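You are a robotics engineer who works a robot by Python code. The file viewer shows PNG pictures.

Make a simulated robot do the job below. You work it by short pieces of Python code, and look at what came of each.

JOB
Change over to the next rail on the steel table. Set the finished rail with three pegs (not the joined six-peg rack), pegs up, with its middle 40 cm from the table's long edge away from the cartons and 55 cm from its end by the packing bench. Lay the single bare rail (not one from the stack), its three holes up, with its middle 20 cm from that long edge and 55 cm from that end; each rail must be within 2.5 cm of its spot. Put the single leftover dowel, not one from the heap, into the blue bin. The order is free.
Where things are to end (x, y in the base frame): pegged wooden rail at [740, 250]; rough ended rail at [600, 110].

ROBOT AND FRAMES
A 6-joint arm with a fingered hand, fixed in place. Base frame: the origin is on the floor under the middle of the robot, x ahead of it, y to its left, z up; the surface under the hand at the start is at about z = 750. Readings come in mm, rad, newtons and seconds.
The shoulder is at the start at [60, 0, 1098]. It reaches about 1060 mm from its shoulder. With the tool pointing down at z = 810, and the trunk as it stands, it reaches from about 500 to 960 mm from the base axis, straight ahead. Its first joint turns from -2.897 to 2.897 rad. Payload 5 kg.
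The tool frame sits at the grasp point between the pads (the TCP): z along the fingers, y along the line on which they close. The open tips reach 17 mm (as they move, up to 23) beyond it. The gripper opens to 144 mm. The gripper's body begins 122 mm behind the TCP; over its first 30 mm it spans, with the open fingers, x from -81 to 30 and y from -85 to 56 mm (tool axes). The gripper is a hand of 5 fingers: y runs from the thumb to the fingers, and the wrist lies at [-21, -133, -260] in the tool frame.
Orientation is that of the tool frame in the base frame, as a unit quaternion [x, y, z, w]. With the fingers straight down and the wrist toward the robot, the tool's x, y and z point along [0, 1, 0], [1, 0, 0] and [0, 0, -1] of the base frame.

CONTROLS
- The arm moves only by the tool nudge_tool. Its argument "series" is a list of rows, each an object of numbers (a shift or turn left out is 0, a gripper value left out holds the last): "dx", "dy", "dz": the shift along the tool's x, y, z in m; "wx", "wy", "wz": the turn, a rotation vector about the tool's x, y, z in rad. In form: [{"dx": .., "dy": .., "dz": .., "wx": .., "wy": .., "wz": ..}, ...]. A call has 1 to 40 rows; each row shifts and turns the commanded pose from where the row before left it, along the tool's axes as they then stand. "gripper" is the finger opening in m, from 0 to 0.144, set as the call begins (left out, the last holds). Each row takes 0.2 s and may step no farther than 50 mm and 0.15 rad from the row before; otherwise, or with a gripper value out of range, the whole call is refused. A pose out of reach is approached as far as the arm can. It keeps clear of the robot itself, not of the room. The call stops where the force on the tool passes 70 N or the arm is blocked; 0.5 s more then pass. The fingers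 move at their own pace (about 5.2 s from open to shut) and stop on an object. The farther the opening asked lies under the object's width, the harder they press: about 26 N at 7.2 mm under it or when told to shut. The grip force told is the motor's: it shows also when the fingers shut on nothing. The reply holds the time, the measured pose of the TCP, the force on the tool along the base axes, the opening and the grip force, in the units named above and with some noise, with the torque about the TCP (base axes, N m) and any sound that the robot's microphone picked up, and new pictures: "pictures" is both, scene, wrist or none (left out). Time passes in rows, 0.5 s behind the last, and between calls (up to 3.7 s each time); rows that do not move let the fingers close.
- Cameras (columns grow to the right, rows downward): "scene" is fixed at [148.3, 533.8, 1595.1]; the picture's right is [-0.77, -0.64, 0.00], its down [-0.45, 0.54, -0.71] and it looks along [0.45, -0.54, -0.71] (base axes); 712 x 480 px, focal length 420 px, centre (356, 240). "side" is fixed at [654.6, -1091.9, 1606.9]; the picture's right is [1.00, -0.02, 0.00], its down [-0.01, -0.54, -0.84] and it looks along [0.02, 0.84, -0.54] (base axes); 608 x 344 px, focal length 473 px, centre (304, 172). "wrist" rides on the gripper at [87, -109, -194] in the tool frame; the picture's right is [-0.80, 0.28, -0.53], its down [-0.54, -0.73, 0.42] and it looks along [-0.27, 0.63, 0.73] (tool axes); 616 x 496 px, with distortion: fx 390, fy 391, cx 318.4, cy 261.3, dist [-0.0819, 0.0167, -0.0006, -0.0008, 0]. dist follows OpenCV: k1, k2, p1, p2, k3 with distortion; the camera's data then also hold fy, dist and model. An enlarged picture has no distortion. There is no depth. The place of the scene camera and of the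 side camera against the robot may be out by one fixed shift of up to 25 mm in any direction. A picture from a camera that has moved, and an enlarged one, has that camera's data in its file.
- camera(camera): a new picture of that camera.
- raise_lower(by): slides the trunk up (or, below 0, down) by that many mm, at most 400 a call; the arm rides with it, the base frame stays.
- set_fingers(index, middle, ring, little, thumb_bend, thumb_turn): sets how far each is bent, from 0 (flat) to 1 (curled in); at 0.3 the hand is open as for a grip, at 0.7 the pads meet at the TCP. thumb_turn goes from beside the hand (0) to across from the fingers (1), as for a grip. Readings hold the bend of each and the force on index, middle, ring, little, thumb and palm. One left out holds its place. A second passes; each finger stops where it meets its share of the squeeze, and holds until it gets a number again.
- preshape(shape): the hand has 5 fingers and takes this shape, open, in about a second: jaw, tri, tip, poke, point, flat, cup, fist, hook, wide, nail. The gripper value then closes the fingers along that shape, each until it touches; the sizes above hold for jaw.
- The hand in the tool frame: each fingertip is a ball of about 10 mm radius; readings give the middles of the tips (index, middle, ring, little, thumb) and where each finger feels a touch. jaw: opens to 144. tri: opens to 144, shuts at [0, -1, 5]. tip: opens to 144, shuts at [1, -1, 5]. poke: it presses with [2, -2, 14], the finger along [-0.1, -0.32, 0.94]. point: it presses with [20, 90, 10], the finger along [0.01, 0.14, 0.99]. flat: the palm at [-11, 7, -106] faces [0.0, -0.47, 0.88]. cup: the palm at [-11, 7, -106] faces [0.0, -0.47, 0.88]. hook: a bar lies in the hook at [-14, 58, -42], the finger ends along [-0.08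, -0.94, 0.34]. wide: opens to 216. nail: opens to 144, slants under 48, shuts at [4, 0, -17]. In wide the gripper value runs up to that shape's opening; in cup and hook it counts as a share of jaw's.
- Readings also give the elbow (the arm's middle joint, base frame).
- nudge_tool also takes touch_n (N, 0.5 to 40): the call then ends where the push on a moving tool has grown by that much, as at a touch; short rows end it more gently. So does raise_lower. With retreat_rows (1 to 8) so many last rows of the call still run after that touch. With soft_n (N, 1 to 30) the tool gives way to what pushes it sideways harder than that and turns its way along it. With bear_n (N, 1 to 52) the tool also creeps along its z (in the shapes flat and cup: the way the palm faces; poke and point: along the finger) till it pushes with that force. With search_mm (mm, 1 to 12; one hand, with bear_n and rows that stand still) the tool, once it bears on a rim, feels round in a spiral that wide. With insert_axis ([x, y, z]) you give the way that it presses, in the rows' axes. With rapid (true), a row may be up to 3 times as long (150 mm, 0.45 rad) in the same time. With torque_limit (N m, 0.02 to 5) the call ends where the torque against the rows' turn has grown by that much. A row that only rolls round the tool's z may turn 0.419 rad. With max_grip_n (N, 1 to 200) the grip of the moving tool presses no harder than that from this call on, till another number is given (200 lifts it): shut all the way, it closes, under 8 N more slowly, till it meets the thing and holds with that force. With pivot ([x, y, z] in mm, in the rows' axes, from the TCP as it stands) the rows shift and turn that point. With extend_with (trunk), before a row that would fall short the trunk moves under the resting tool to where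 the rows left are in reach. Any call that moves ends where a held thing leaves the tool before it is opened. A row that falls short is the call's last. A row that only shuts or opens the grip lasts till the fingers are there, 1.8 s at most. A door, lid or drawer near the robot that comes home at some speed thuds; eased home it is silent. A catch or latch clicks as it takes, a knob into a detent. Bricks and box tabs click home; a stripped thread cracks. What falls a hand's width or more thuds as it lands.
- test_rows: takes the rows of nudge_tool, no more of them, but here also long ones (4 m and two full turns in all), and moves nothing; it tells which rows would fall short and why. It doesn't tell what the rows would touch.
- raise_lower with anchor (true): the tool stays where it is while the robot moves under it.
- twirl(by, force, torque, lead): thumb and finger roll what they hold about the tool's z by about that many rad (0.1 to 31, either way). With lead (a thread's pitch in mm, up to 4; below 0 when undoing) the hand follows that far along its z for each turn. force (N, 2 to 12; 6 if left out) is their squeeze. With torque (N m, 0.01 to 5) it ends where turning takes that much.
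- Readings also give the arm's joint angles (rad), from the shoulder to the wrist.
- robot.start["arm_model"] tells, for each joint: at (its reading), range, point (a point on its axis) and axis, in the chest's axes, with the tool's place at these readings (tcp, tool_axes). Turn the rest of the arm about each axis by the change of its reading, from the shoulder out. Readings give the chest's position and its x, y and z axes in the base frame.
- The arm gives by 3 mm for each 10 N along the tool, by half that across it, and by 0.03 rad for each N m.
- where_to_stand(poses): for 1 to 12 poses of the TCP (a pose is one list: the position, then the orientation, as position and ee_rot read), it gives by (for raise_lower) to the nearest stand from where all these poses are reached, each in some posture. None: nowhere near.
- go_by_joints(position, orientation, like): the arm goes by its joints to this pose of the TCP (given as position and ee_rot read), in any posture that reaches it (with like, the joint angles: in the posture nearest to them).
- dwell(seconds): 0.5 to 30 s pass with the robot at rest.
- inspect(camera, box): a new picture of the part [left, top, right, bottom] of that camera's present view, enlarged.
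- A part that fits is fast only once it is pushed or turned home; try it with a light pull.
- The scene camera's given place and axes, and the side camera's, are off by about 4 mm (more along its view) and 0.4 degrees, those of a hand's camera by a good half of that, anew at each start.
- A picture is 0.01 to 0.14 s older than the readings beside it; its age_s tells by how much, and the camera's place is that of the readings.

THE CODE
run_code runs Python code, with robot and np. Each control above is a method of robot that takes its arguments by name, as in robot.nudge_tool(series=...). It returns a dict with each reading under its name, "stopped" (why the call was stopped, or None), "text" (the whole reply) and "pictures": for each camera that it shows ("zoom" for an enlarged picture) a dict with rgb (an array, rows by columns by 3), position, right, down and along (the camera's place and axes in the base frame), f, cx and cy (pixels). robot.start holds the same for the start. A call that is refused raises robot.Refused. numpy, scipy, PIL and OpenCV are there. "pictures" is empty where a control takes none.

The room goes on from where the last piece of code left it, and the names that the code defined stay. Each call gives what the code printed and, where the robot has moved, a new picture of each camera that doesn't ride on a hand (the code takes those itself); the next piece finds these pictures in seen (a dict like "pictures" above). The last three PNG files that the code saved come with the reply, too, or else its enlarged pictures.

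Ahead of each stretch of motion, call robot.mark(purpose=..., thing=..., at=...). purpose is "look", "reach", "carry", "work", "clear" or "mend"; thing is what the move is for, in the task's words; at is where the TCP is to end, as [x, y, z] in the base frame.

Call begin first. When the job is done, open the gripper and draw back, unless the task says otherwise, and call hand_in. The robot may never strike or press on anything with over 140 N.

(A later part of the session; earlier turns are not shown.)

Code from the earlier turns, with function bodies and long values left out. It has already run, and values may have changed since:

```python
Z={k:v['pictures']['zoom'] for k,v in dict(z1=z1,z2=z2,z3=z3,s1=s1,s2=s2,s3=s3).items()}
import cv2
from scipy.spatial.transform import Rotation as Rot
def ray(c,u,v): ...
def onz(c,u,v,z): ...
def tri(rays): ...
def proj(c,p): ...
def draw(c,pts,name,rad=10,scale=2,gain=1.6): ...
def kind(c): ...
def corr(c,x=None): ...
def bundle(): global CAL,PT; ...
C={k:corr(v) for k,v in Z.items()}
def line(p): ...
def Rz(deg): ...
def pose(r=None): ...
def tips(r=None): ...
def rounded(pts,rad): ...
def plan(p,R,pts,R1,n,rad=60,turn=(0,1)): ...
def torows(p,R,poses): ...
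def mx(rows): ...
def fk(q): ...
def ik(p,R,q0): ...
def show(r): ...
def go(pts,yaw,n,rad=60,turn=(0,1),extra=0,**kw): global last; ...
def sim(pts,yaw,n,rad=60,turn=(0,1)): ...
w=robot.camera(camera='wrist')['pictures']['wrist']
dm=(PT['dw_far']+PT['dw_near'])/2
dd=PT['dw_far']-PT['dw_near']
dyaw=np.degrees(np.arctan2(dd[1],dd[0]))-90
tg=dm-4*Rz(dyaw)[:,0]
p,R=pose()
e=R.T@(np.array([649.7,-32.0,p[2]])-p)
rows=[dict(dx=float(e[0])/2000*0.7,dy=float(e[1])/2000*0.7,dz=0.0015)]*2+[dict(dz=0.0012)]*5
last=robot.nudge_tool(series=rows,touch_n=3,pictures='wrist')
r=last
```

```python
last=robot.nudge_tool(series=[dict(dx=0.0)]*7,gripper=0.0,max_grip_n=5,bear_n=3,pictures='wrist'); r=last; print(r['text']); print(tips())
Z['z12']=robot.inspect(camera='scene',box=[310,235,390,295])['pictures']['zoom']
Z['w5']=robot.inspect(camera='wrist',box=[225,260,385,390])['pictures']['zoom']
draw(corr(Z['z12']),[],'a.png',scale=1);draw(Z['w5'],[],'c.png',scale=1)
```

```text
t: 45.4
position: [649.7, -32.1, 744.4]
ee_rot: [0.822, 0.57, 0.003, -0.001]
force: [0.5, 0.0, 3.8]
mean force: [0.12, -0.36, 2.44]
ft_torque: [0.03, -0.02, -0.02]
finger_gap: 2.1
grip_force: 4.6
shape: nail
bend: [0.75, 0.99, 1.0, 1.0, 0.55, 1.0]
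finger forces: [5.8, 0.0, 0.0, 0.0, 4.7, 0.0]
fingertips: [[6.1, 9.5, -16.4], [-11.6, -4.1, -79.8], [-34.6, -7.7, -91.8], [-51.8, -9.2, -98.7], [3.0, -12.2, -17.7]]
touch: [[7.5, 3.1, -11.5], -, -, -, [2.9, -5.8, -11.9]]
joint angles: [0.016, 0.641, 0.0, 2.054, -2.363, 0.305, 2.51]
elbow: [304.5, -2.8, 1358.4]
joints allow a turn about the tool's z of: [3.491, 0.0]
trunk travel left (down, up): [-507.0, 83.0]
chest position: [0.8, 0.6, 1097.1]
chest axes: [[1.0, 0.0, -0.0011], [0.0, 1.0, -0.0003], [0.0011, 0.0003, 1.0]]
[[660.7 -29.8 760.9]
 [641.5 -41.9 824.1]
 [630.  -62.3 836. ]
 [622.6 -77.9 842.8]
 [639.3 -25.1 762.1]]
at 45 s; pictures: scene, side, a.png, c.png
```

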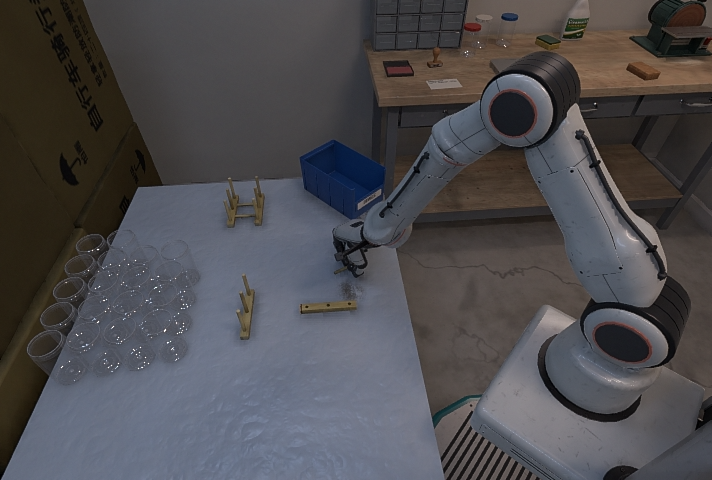

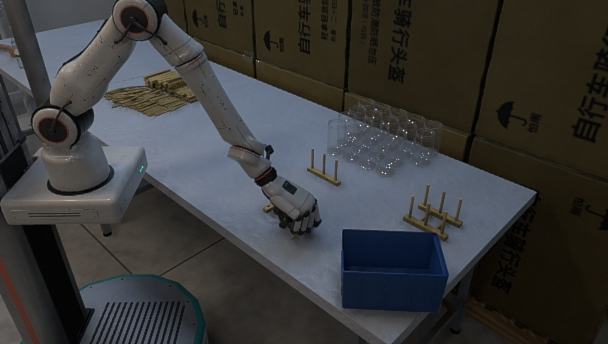

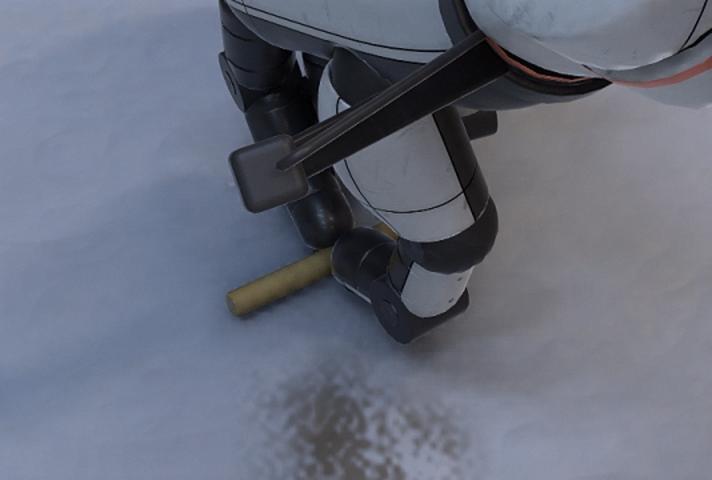

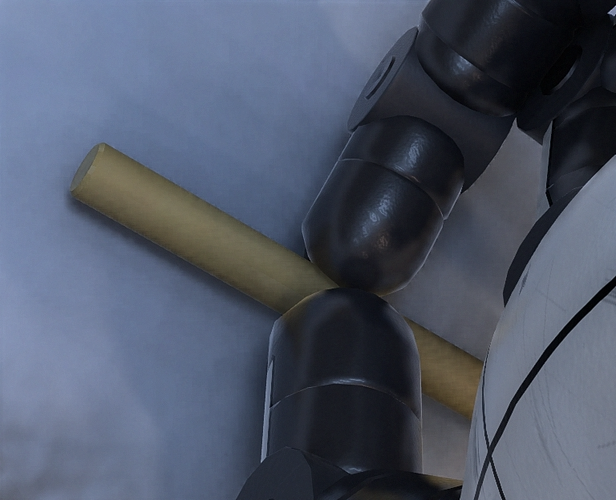

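```python
robot.mark(purpose='carry',thing='single leftover dowel',at=[865,-255,760])
last=robot.nudge_tool(series=[dict(dz=-0.005)]+[dict(dz=-0.008)]*4,pictures='wrist'); r=last; print(r['text']); print(tips())
Z['z12']=robot.inspect(camera='scene',box=[300,195,420,295])['pictures']['zoom']
Z['s12']=robot.inspect(camera='side',box=[240,150,350,240])['pictures']['zoom']
Z['w5']=robot.inspect(camera='wrist',box=[225,260,385,390])['pictures']['zoom']
draw(corr(Z['z12']),[],'a.png',scale=2);draw(corr(Z['s12']),[],'b.png',scale=2);draw(Z['w5'],[],'c.png',scale=1)
```

```text
t: 46.9
position: [649.1, -31.6, 779.0]
ee_rot: [0.822, 0.57, 0.003, -0.001]
force: [0.0, -1.1, -0.2]
ft_torque: [0.01, 0.03, -0.02]
finger_gap: 0.8
grip_force: 4.8
shape: nail
bend: [0.75, 0.99, 1.0, 1.0, 0.55, 1.0]
finger forces: [3.7, 0.1, 0.0, 0.1, 4.2, 0.0]
fingertips: [[6.1, 9.5, -16.4], [-11.6, -4.1, -79.8], [-34.6, -7.7, -91.8], [-51.8, -9.2, -98.7], [3.0, -12.2, -17.7]]
touch: [[2.9, 3.3, -10.3], -, -, -, [2.4, -4.4, -9.7]]
joint angles: [0.014, 0.555, 0.0, 2.073, -2.133, 0.262, 2.293]
elbow: [277.9, -4.1, 1375.3]
joints allow a turn about the tool's z of: [3.491, 0.0]
trunk travel left (down, up): [-507.0, 83.0]
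chest position: [0.9, 0.7, 1097.1]
chest axes: [[1.0, 0.0, -0.0012], [0.0, 1.0, -0.0004], [0.0012, 0.0004, 1.0]]
[[660.1 -29.3 795.5]
 [640.9 -41.4 858.7]
 [629.4 -61.8 870.6]
 [622.  -77.4 877.4]
 [638.7 -24.6 796.7]]
at 47 s; pictures: scene, side, a.png, b.png, c.png
```

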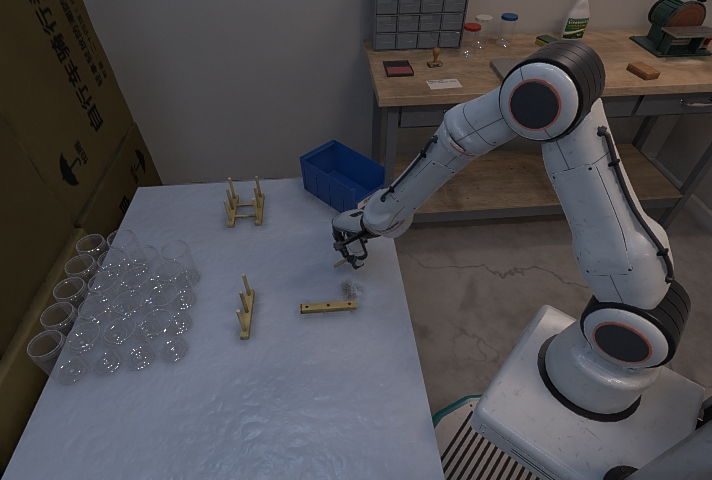

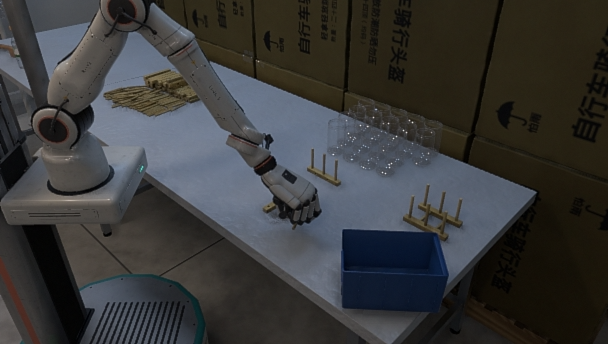

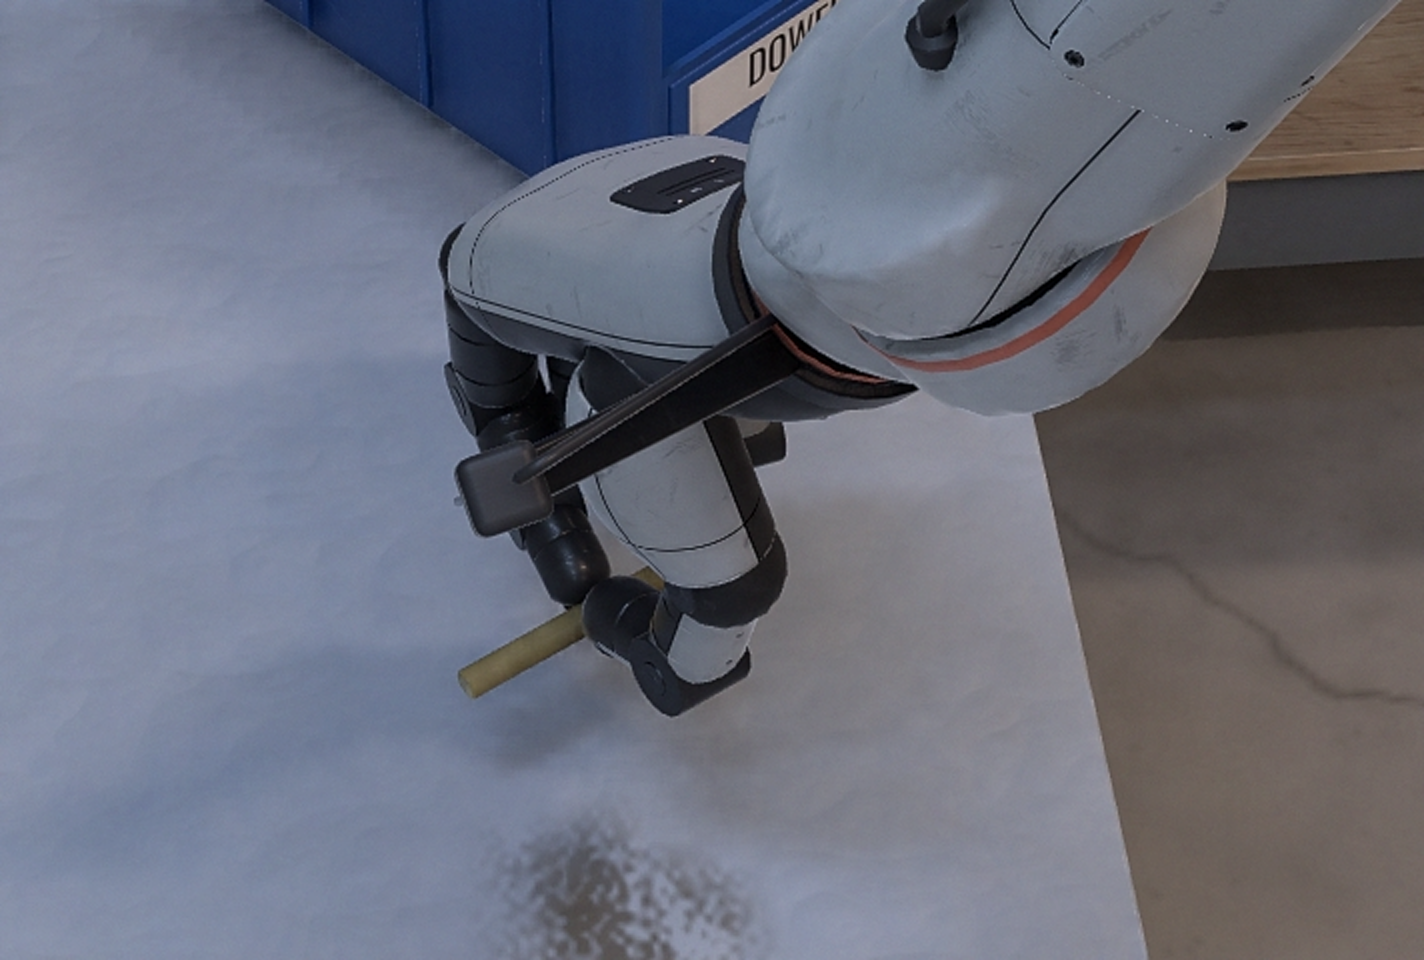

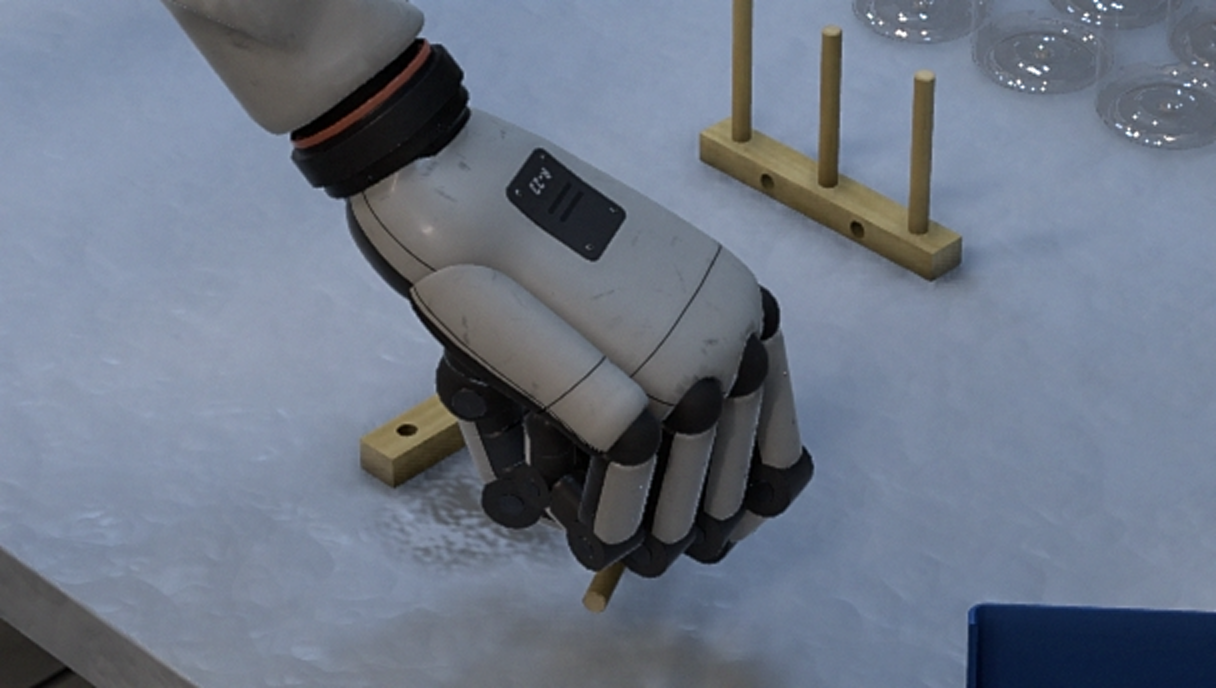

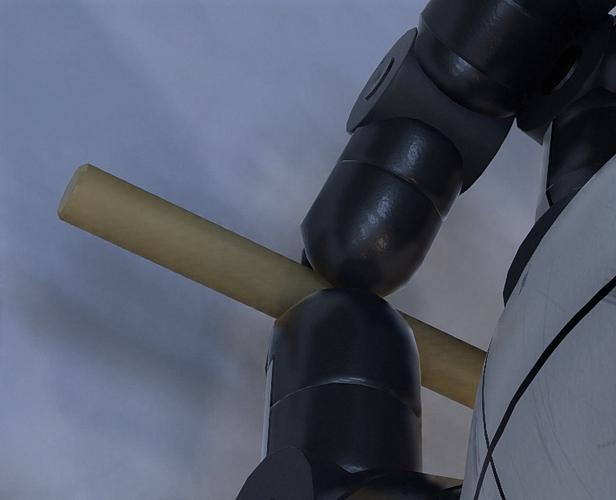

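```python
p,R=pose()
e1,res=tri([ray(corr(Z['z12']),470/2,684/2),ray(corr(Z['w5']),73,192)]); print('far end',e1,res,R.T@(e1-p))
for zz in (784,788,792): print(zz,R.T@(onz(corr(Z['z12']),470/2,684/2,zz)-p),R.T@(onz(corr(Z['s12']),595/2,602/2,zz)-p))
Z['s5b']=robot.inspect(camera='side',box=[320,215,480,344])['pictures']['zoom']
print('bin diff',np.abs(cv2.GaussianBlur(Z['s5b']['rgb'],(5,5),0)[:,130:450].astype(int)-cv2.GaussianBlur(Z['s5']['rgb'],(5,5),0)[:,130:450]).max())
A=np.array([760.4,-177.3]);B=np.array([992.8,-194.2]);Cc=np.array([980.6,-340.]);D=onz(C['s5'],151,150,875)[:2]
bc=(A+B+Cc+D)/4; bu=(B-A+Cc-D); bu/=np.linalg.norm(bu); bv=np.array([-bu[1],bu[0]]); byaw=np.degrees(np.arctan2(bu[1],bu[0]))
print(D,bc,byaw,[((q-bc)@bu,(q-bc)@bv) for q in (A,B,Cc,D)])
for zz in (800,810,820,830): print(zz,onz(C['z5'],409,366,zz),onz(C['z5'],548,275,zz))
hand=[([49,-3,-8],5),([-40,1,-11],5),([6,9,-16],12),([3,-12,-17],13),([3,-40,-22],14),([5,-50,-65],17),([8,-55,-100],24),([20,42,-45],13),([20,45,-95],14),([-15,45,-42],13),([-40,42,-48],13),([-62,34,-58],13),([-68,32,-95],14),([-68,0,-118],14),([-66,-30,-135],16),([-21,-75,-180],50),([87,-109,-194],22)]
def clear(p,R):
    out=[]
    for h,rad in hand:
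        w=p+R@np.array(h,float); u=(w[:2]-bc)@bu; v=(w[:2]-bc)@bv; z=w[2]
        def box(lo,hi): q=np.array([u,v,z]); return np.linalg.norm(np.maximum(0,np.maximum(np.array(lo)-q,q-np.array(hi))))-rad
        out.append([box([-118,67,750],[118,74,876]),box([-118,-74,750],[118,-67,876]),box([-118,-74,750],[-110,74,820]),box([103,-74,750],[118,74,876]),box([-118,-74,750],[118,74,754])])
    return np.array(out).min(0)
for roll in (0,5,8,10):
    Rb=Rz(byaw)@Rot.from_rotvec([0,-np.radians(roll),0]).as_matrix()
    for v in (0,5,10,15): print(roll,v,clear(np.r_[bc+v*bv,756],Rb))
```

```text
far end [657.1  18.5 792.5] [0.2 0.2] [ 49.8 -10.1 -13.2]
784 [46.4 -3.4 -4.7] [-31.3  -1.1  -5.2]
788 [47.9 -6.6 -8.7] [-35.8   0.6  -9.2]
792 [ 49.5  -9.8 -12.7] [-40.3   2.4 -13.2]
bin diff 12
[ 748.3 -321.9] [ 870.5 -258.3] -4.313281792688659 [(np.float64(-115.9137751855052), np.float64(72.5256651881934)), (np.float64(117.09905132713732), np.float64(73.15230750176275)), (np.float64(115.8992060578764), np.float64(-73.1523075017628)), (np.float64(-117.0844821995085), np.float64(-72.52566518819346))]
800 [ 776.1 -207.6  800. ] [ 766.1 -331.2  800. ]
810 [ 768.4 -198.5  810. ] [ 758.5 -320.6  810. ]
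820 [ 760.6 -189.4  820. ] [ 750.9 -309.9  820. ]
830 [ 752.9 -180.3  830. ] [ 743.3 -299.3  830. ]
0 0 [ 13.  -14.   41.7  44.    5. ]
0 5 [  8.  -10.   41.7  44.    5. ]
0 10 [ 3.  -5.  41.7 44.   5. ]
0 15 [-2.   0.  41.7 44.   5. ]
5 0 [12.5 -6.5 41.2 44.   0.7]
5 5 [ 7.5 -1.5 41.2 44.   0.7]
5 10 [ 2.5  3.5 41.2 44.   0.7]
5 15 [-2.5  8.5 41.2 44.   0.7]
8 0 [12.4 -1.1 40.6 44.  -1.9]
8 5 [ 7.4  3.9 40.6 44.  -1.9]
8 10 [ 2.4  8.9 40.6 44.  -1.9]
8 15 [-2.6 13.9 40.6 44.  -1.9]
10 0 [12.4  2.5 40.2 44.  -3.6]
10 5 [ 7.4  7.5 40.2 44.  -3.6]
10 10 [ 2.4 12.5 40.2 44.  -3.6]
10 15 [-2.6 17.5 40.2 44.  -3.6]
at 47 s; pictures: 089_zoom.png
```

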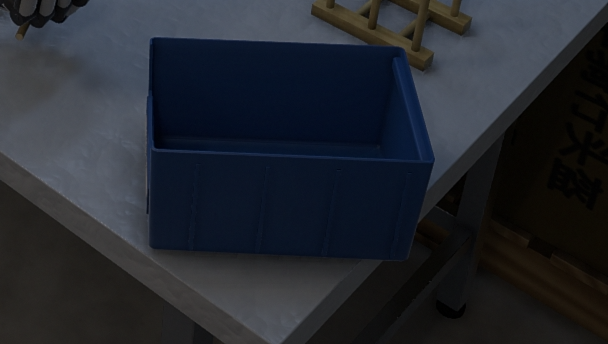

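```python
hand[0]=([50,-10,-13],4.5);hand[1]=([-39,2,-11],4.5)
for roll in (10,13,16):
  for dy in (0,10,20,30):
    Rb=Rz(byaw+dy)@Rot.from_rotvec([0,-np.radians(roll),0]).as_matrix()
    best=max((clear(np.r_[bc+v*bv,756],Rb)[:2].min(),v) for v in range(-15,15))
    print(roll,dy,best[1],clear(np.r_[bc+best[1]*bv,756],Rb))
Rb=Rz(byaw+10)@Rot.from_rotvec([0,-np.radians(14),0]).as_matrix()
tb=bc+2*bv
pts=[[680,-65,905],[tb[0]-15,tb[1]+1,905],[tb[0],tb[1],815]]
sim(pts,Rb,24,rad=55,turn=(0.0,0.85))
for p1,R1 in plan(p,R,pts,Rb,24,55,(0.0,0.85)): print(clear(p1,R1).min().round(),end=' ')
print(robot.test_rows(series=torows(p,R,plan(p,R,pts,Rb,24,55,(0.0,0.85))+[(np.r_[tb,752],Rb)]))['text'])
```

```text
10 0 4 [ 7.   6.5 40.2 44.   1.6]
10 10 0 [ 9.5  8.7 37.2 43.2  1.6]
10 20 -4 [ 7.6  6.9 35.7 39.9  1.6]
10 30 -8 [ 7.2  6.4 35.7 35.1  1.6]
13 0 2 [ 8.9  8.6 39.5 44.  -1.1]
13 10 -4 [ 8.9  9.3 35.7 43.7 -1.1]
13 20 -9 [ 8.2  9.1 33.5 40.9 -1.1]
13 30 -13 [ 8.1  8.1 32.8 36.9 -1.1]
16 0 -1 [ 8.6  9.4 38.6 44.  -3.8]
16 10 -8 [ 8.5  9.  34.  44.3 -3.8]
16 20 -15 [ 9.9  9.6 31.1 41.9 -3.8]
16 30 -15 [ 6.2 12.5 29.8 38.7 -3.8]
[649.7 -32.3 781.6] -20 [0.02, 0.55, -0.0, 2.07, -2.1, 0.26, 2.26] 0.16 0.0
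[651.6 -34.3 789.2] -20 [0.02, 0.54, -0.0, 2.07, -2.04, 0.25, 2.19] 0.35 0.0
[654.6 -37.6 801.5] -20 [0.03, 0.51, 0.0, 2.06, -1.92, 0.23, 2.06] 0.63 0.0
[658.6 -41.9 817.8] -19 [0.04, 0.48, 0.0, 2.05, -1.75, 0.21, 1.87] 0.98 0.0
[663.3 -47.  837.1] -18 [0.05, 0.45, 0.0, 2.04, -1.51, 0.2, 1.6] 1.33 0.0
[668.7 -52.7 858.4] -16 [0.06, 0.42, -0.0, 2.02, -1.24, 0.21, 1.29] 1.57 0.0
[676.7 -61.4 878.7] -14 [0.07, 0.4, 0.0, 1.99, -0.98, 0.22, 0.97] 1.6 0.0
[688.6 -74.4 894.4] -12 [0.1, 0.4, -0.0, 1.94, -0.76, 0.24, 0.68] 1.42 0.0
[703.6 -90.5 903. ] -11 [0.12, 0.42, 0.0, 1.88, -0.59, 0.25, 0.45] 1.19 0.0
[ 719.5 -107.8  905. ] -9 [0.15, 0.46, -0.0, 1.81, -0.45, 0.26, 0.25] 1.0 0.0
[ 735.6 -125.3  905. ] -7 [0.18, 0.5, -0.0, 1.75, -0.34, 0.27, 0.06] 0.92 0.0
[ 751.7 -142.7  905. ] -5 [0.2, 0.54, -0.0, 1.67, -0.23, 0.29, -0.11] 0.85 0.0
[ 767.8 -160.1  905. ] -3 [0.23, 0.59, -0.0, 1.6, -0.15, 0.32, -0.26] 0.76 0.0
[ 783.9 -177.5  905. ] -1 [0.25, 0.64, 0.0, 1.52, -0.09, 0.35, -0.39] 0.66 0.0
[ 799.9 -195.   905. ] 1 [0.27, 0.69, -0.0, 1.43, -0.04, 0.39, -0.5] 0.56 0.0
[ 816.  -212.4  905. ] 3 [0.29, 0.75, -0.0, 1.34, -0.01, 0.44, -0.6] 0.48 0.0
[ 832.2 -229.5  902.8] 4 [0.31, 0.81, 0.0, 1.23, 0.01, 0.49, -0.68] 0.51 0.0
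[ 847.4 -244.3  892.8] 5 [0.32, 0.88, 0.0, 1.14, 0.02, 0.52, -0.74] 0.5 0.0
[ 858.2 -253.   875.1] 6 [0.33, 0.95, -0.0, 1.06, 0.03, 0.53, -0.77] 0.36 0.0
[ 863.8 -255.8  855.6] 6 [0.33, 0.99, 0.0, 1.03, 0.04, 0.51, -0.77] 0.24 0.0
[ 866.7 -256.1  838.6] 6 [0.33, 1.03, 0.0, 1.01, 0.05, 0.49, -0.77] 0.17 0.0
[ 868.9 -256.2  825.7] 6 [0.33, 1.05, 0.0, 1.0, 0.06, 0.48, -0.77] 0.13 0.0
[ 870.2 -256.3  817.7] 6 [0.33, 1.07, 0.0, 0.99, 0.06, 0.47, -0.77] 0.08 0.0
[ 870.7 -256.3  815. ] 6 [0.33, 1.08, -0.0, 0.98, 0.06, 0.47, -0.77] 0.03 0.0
109.0 107.0 102.0 96.0 91.0 88.0 87.0 84.0 79.0 64.0 49.0 42.0 37.0 32.0 32.0 31.0 24.0 14.0 9.0 11.0 11.0 11.0 11.0 11.0 every row is in reach
fingertips at the last pose, as now bent (base frame): [[880.0, -246.0, 767.0], [866.0, -249.0, 834.0], [865.0, -268.0, 850.0], [865.0, -283.0, 862.0], [857.0, -250.0, 770.0]]
at 47 s; pictures: scene, side
```

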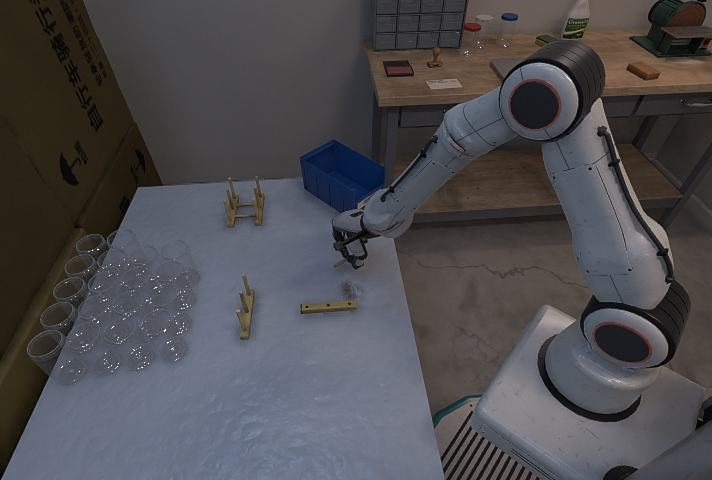

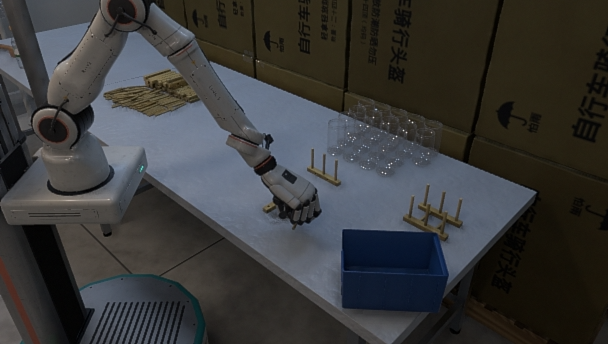

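```python
Rb=Rz(byaw+8)@Rot.from_rotvec([0,-np.radians(11),0]).as_matrix()
tb=bc-5*bu
print(clear(np.r_[tb,756],Rb))
robot.mark(purpose='carry',thing='single leftover dowel',at=[float(tb[0]),float(tb[1]),756])
pts=[[685,-68,906],[tb[0]-12,tb[1]-2,906],[tb[0],tb[1],832]]
r=go(pts,Rb,25,rad=55,turn=(0.0,0.85),pictures='wrist')
print(clear(*pose()))
Z['z13']=robot.inspect(camera='scene',box=[280,110,410,225])['pictures']['zoom']
Z['s13']=robot.inspect(camera='side',box=[310,170,470,320])['pictures']['zoom']
rim=[np.r_[q,875] for q in (A,B,Cc,D)]
draw(corr(Z['z13']),rim,'a.png',rad=2,gain=2);draw(corr(Z['s13']),rim,'b.png',rad=2,gain=2);draw(corr(r['pictures']['wrist']),rim,'c.png',rad=2,gain=2)
```

```text
[ 9.3  9.3 33.  49.2  0.7]
max step (np.float64(21.9), np.float64(0.034))
t: 52.9
position: [863.6, -259.7, 833.8]
ee_rot: [0.681, 0.726, -0.065, 0.071]
force: [0.1, 0.4, -0.6]
ft_torque: [0.02, 0.0, 0.04]
finger_gap: 0.8
grip_force: 5.2
shape: nail
bend: [0.75, 0.99, 1.0, 1.0, 0.55, 1.0]
finger forces: [3.7, 0.1, 0.1, 0.1, 4.3, 0.0]
fingertips: [[6.1, 9.5, -16.4], [-11.6, -4.1, -79.8], [-34.6, -7.7, -91.8], [-51.8, -9.2, -98.7], [3.0, -12.2, -17.7]]
touch: [[2.5, 3.1, -9.7], -, -, -, [2.2, -5.2, -9.0]]
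joint angles: [0.342, 1.037, 0.0, 0.998, 0.093, 0.522, -0.773]
elbow: [367.3, -107.1, 1244.9]
joints allow a turn about the tool's z of: [0.0, -0.524]
trunk travel left (down, up): [-507.0, 83.0]
chest position: [2.3, -0.9, 1097.6]
chest axes: [[1.0, 0.0, -0.0018], [0.0, 1.0, 0.0003], [0.0018, -0.0003, 1.0]]
[14.7 20.7 57.5 51.5 78.5]
at 53 s; pictures: scene, side, a.png, b.png, c.png
```

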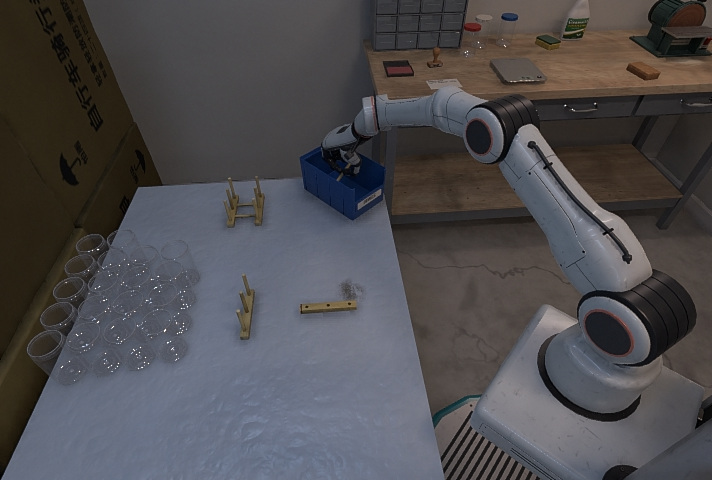

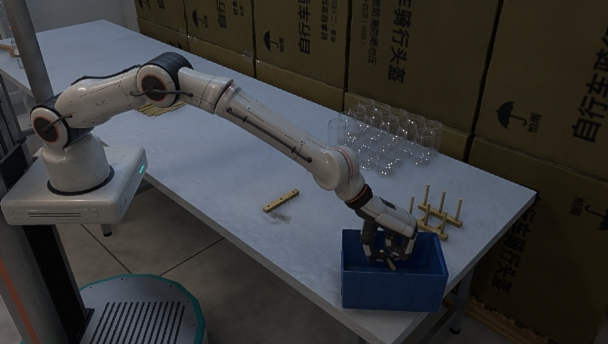

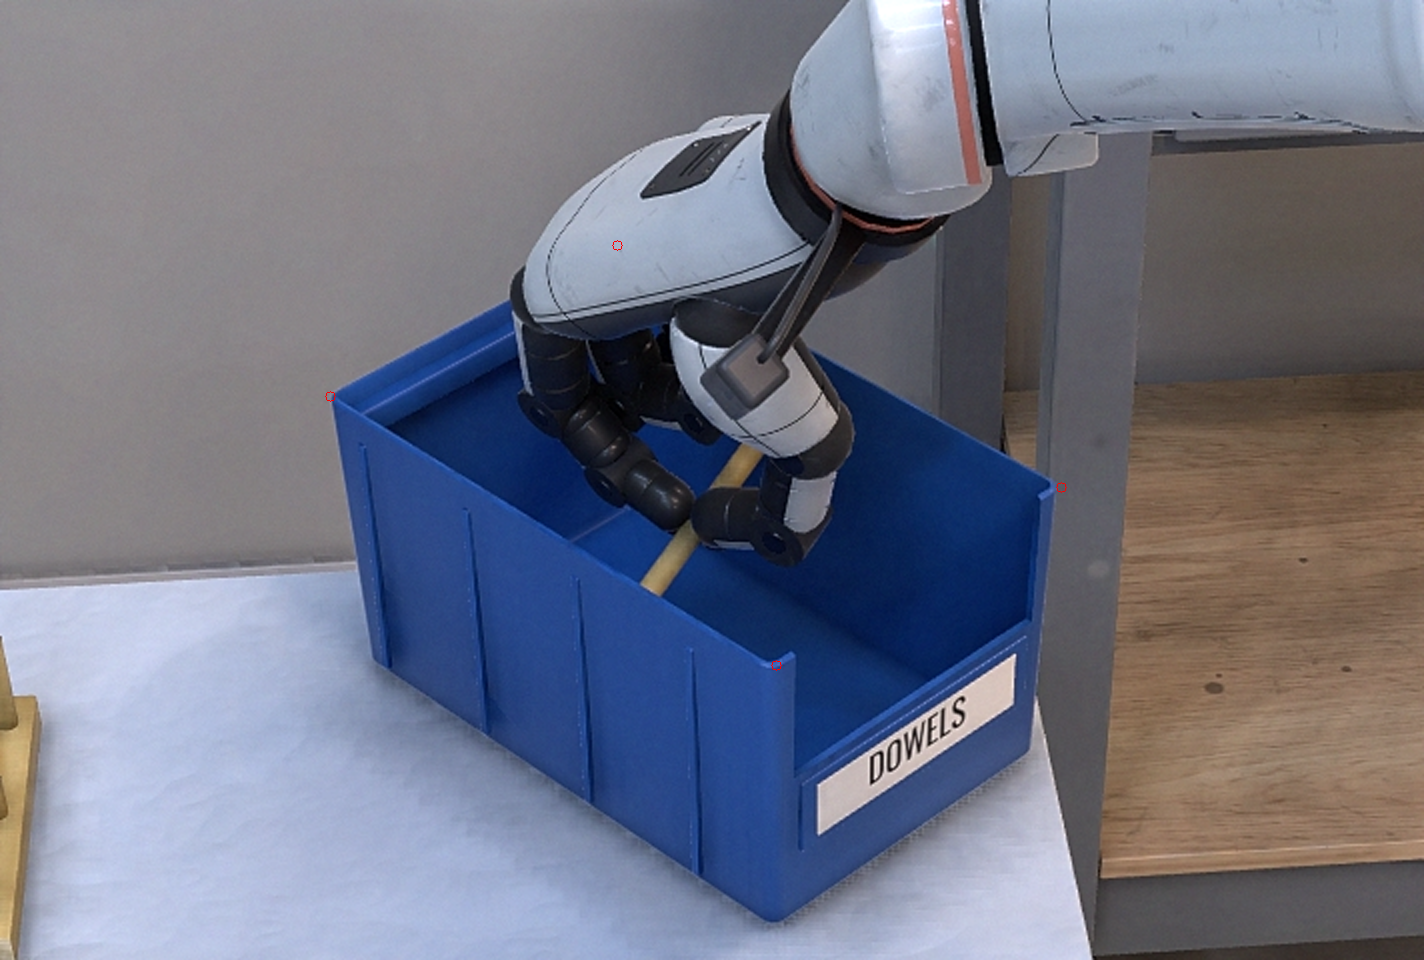

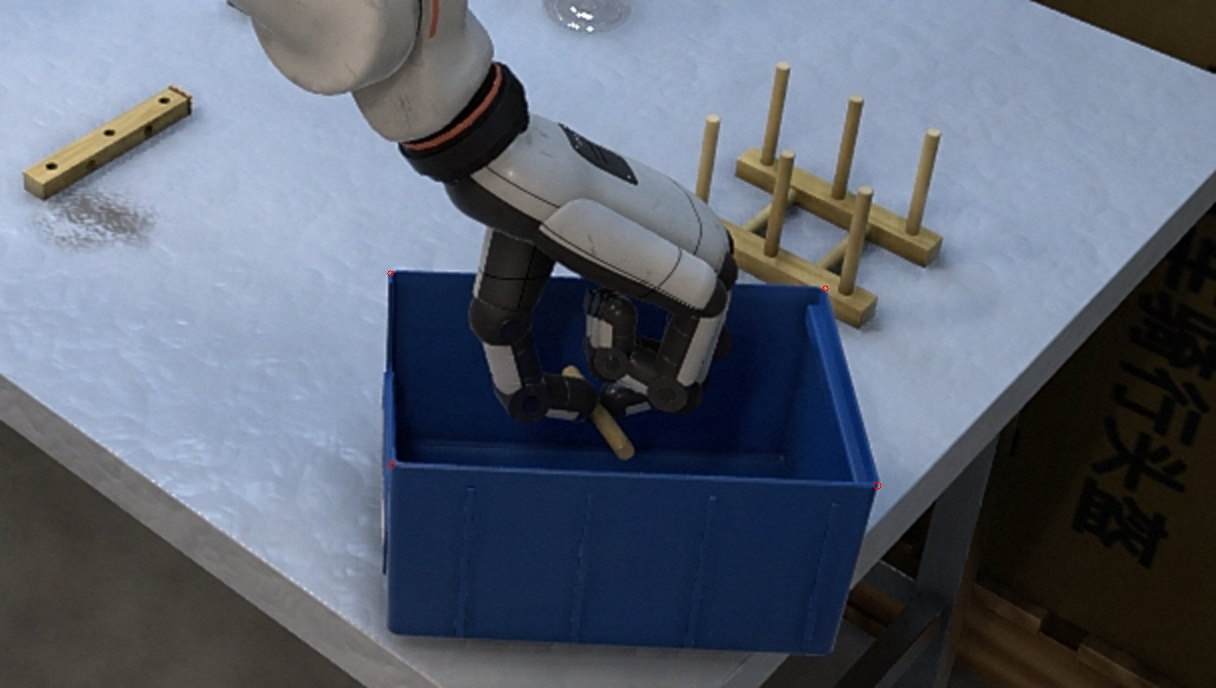

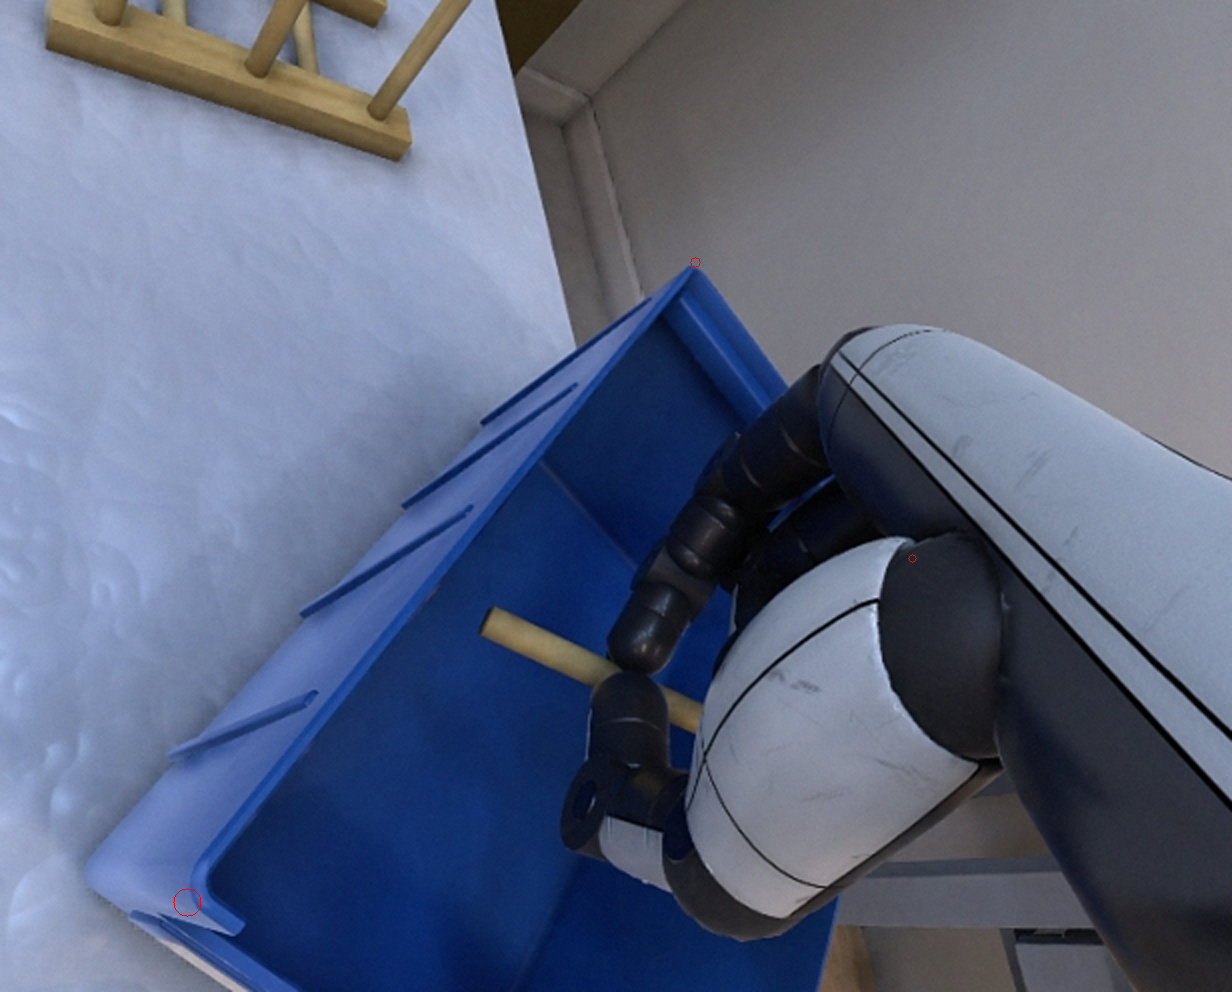

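```python
p,R=pose()
end=np.array([tb[0],tb[1]+1.5,756]); n=16
rows=torows(p,R,[(p+(end-p)*(i+1)/n,R) for i in range(n)])
last=robot.nudge_tool(series=rows,touch_n=2.5,pictures='wrist'); r=last; print(r['text']); print(clear(*pose()))
Z['z13']=robot.inspect(camera='scene',box=[280,110,410,225])['pictures']['zoom']
Z['s13']=robot.inspect(camera='side',box=[310,170,470,320])['pictures']['zoom']
draw(corr(Z['z13']),rim,'a.png',rad=2,gain=2);draw(corr(Z['s13']),rim,'b.png',rad=2,gain=2);draw(corr(r['pictures']['wrist']),rim,'c.png',rad=2,gain=2)
```

```text
t: 56.6
position: [868.1, -254.0, 755.7]
ee_rot: [0.681, 0.726, -0.065, 0.07]
force: [-0.1, -0.1, 0.9]
ft_torque: [0.03, -0.03, 0.0]
finger_gap: 1.5
grip_force: 5.4
shape: nail
bend: [0.75, 0.99, 1.0, 1.0, 0.55, 1.0]
finger forces: [6.0, 0.1, 0.0, 0.1, 6.6, 0.1]
fingertips: [[4.9, 9.8, -15.6], [-11.6, -4.1, -79.8], [-34.6, -7.7, -91.8], [-51.8, -9.2, -98.7], [3.0, -12.2, -17.7]]
touch: [[0.9, 2.4, -9.0], -, -, -, [1.9, -5.5, -10.9]]
joint angles: [0.335, 1.173, 0.0, 0.949, 0.161, 0.422, -0.789]
elbow: [383.6, -109.7, 1199.7]
joints allow a turn about the tool's z of: [0.0, -0.524]
trunk travel left (down, up): [-507.0, 83.0]
chest position: [2.3, -0.9, 1097.6]
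chest axes: [[1.0, 0.0, -0.0018], [0.0, 1.0, 0.0004], [0.0018, -0.0004, 1.0]]
[ 5.3 13.4 34.7 47.   0.4]
at 57 s; pictures: scene, side, a.png, b.png, c.png
```

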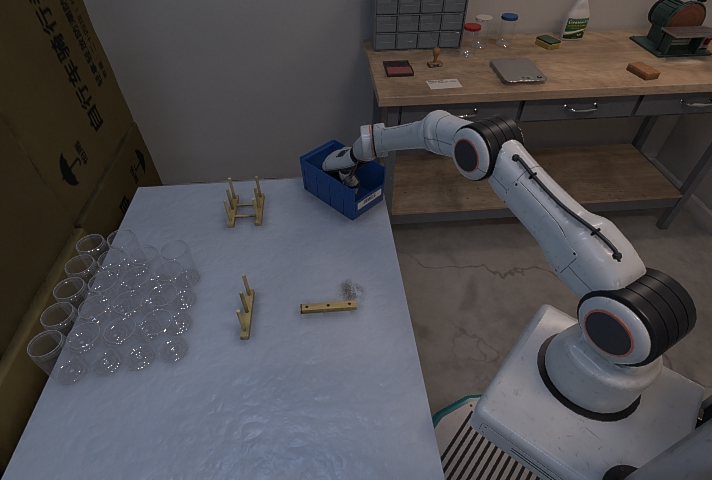

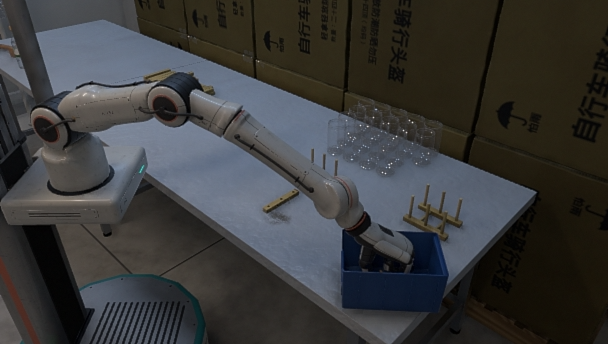

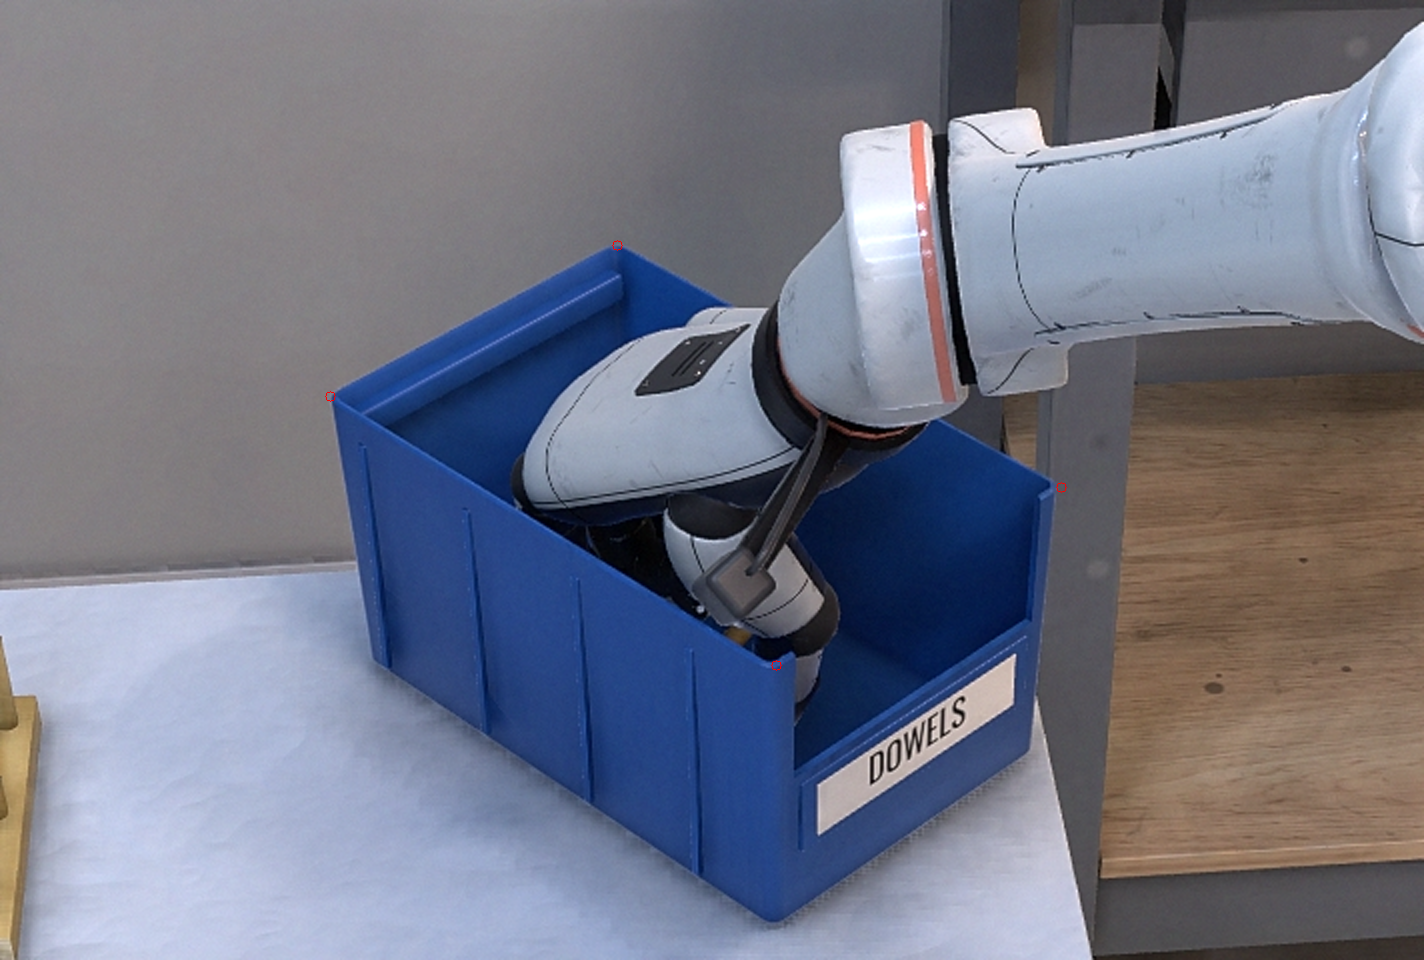

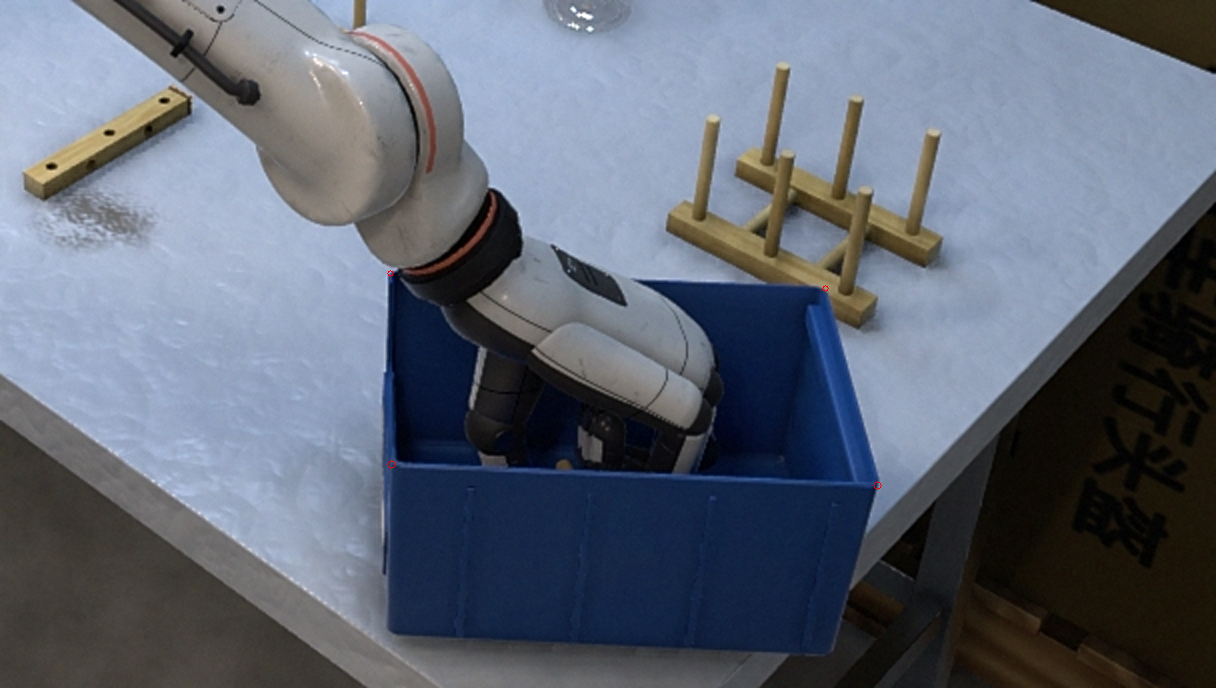

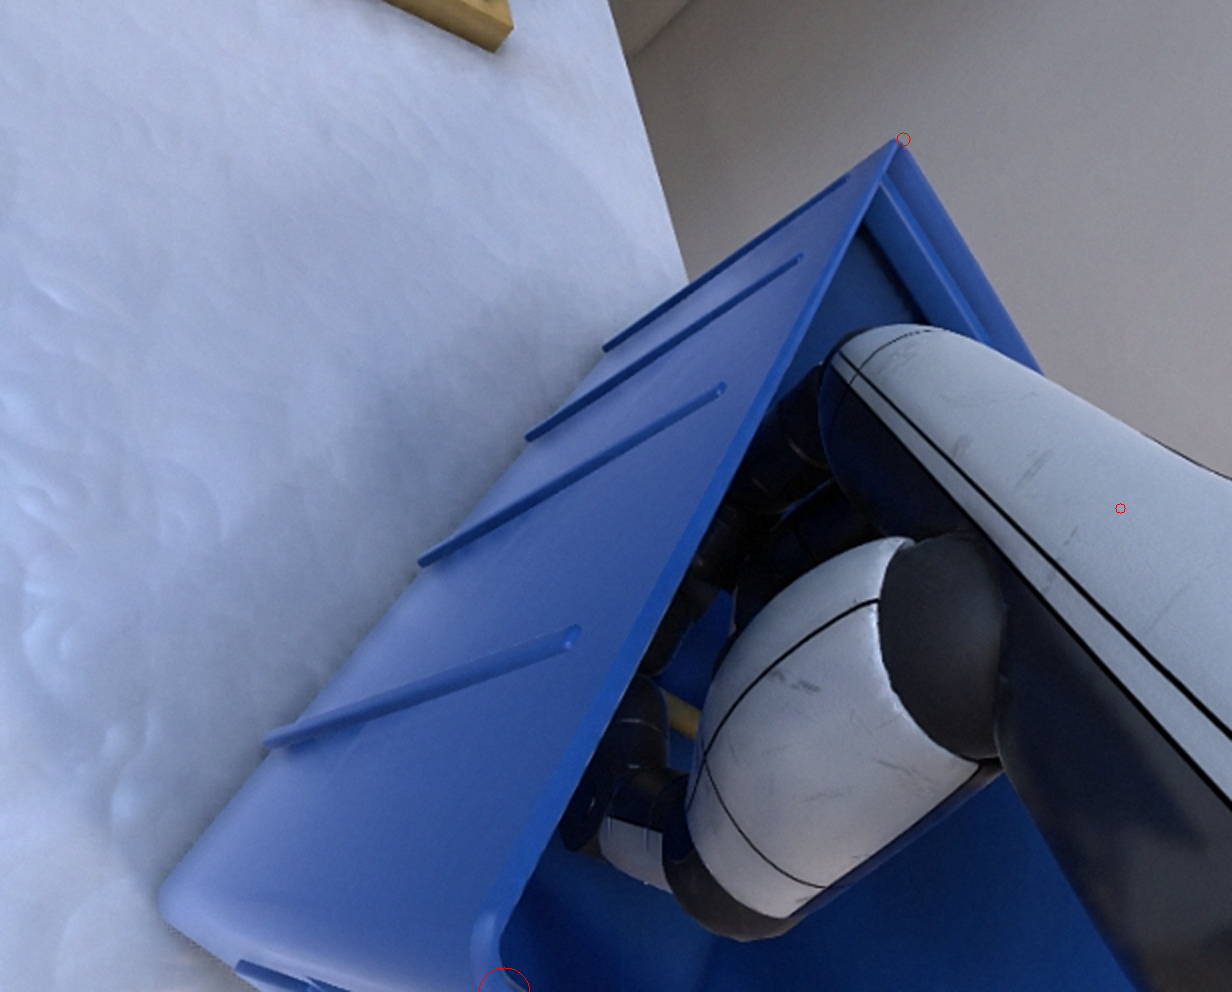

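```python
robot.mark(purpose='clear',thing='single leftover dowel',at=[810,-245,960])
last=robot.nudge_tool(series=[dict(dx=0.0)],gripper=0.022,pictures='wrist'); r=last; print(r['text'])
draw(corr(r['pictures']['wrist']),rim,'c.png',rad=2,gain=2.5,scale=1)
```

```text
t: 58.3
position: [868.3, -253.9, 755.4]
ee_rot: [0.681, 0.726, -0.066, 0.07]
force: [1.0, -0.7, 0.1]
mean force: [0.03, 0.11, 0.11]
ft_torque: [0.0, 0.0, -0.02]
finger_gap: 21.8
grip_force: 0.1
shape: nail
bend: [0.72, 0.93, 0.95, 0.96, 0.49, 1.0]
finger forces: [0.0, 0.1, 0.0, 0.0, 0.1, 0.0]
fingertips: [[5.0, 20.9, -15.8], [-12.6, -5.6, -68.0], [-35.1, -10.2, -78.9], [-50.9, -11.5, -88.2], [3.3, -21.8, -18.2]]
joint angles: [0.335, 1.173, 0.0, 0.951, 0.159, 0.419, -0.787]
elbow: [383.6, -109.7, 1199.7]
joints allow a turn about the tool's z of: [0.0, -0.524]
trunk travel left (down, up): [-507.0, 83.0]
chest position: [2.4, -0.9, 1097.6]
chest axes: [[1.0, 0.0, -0.0019], [0.0, 1.0, 0.0004], [0.0019, -0.0004, 1.0]]
at 58 s; pictures: scene, side, c.png
```

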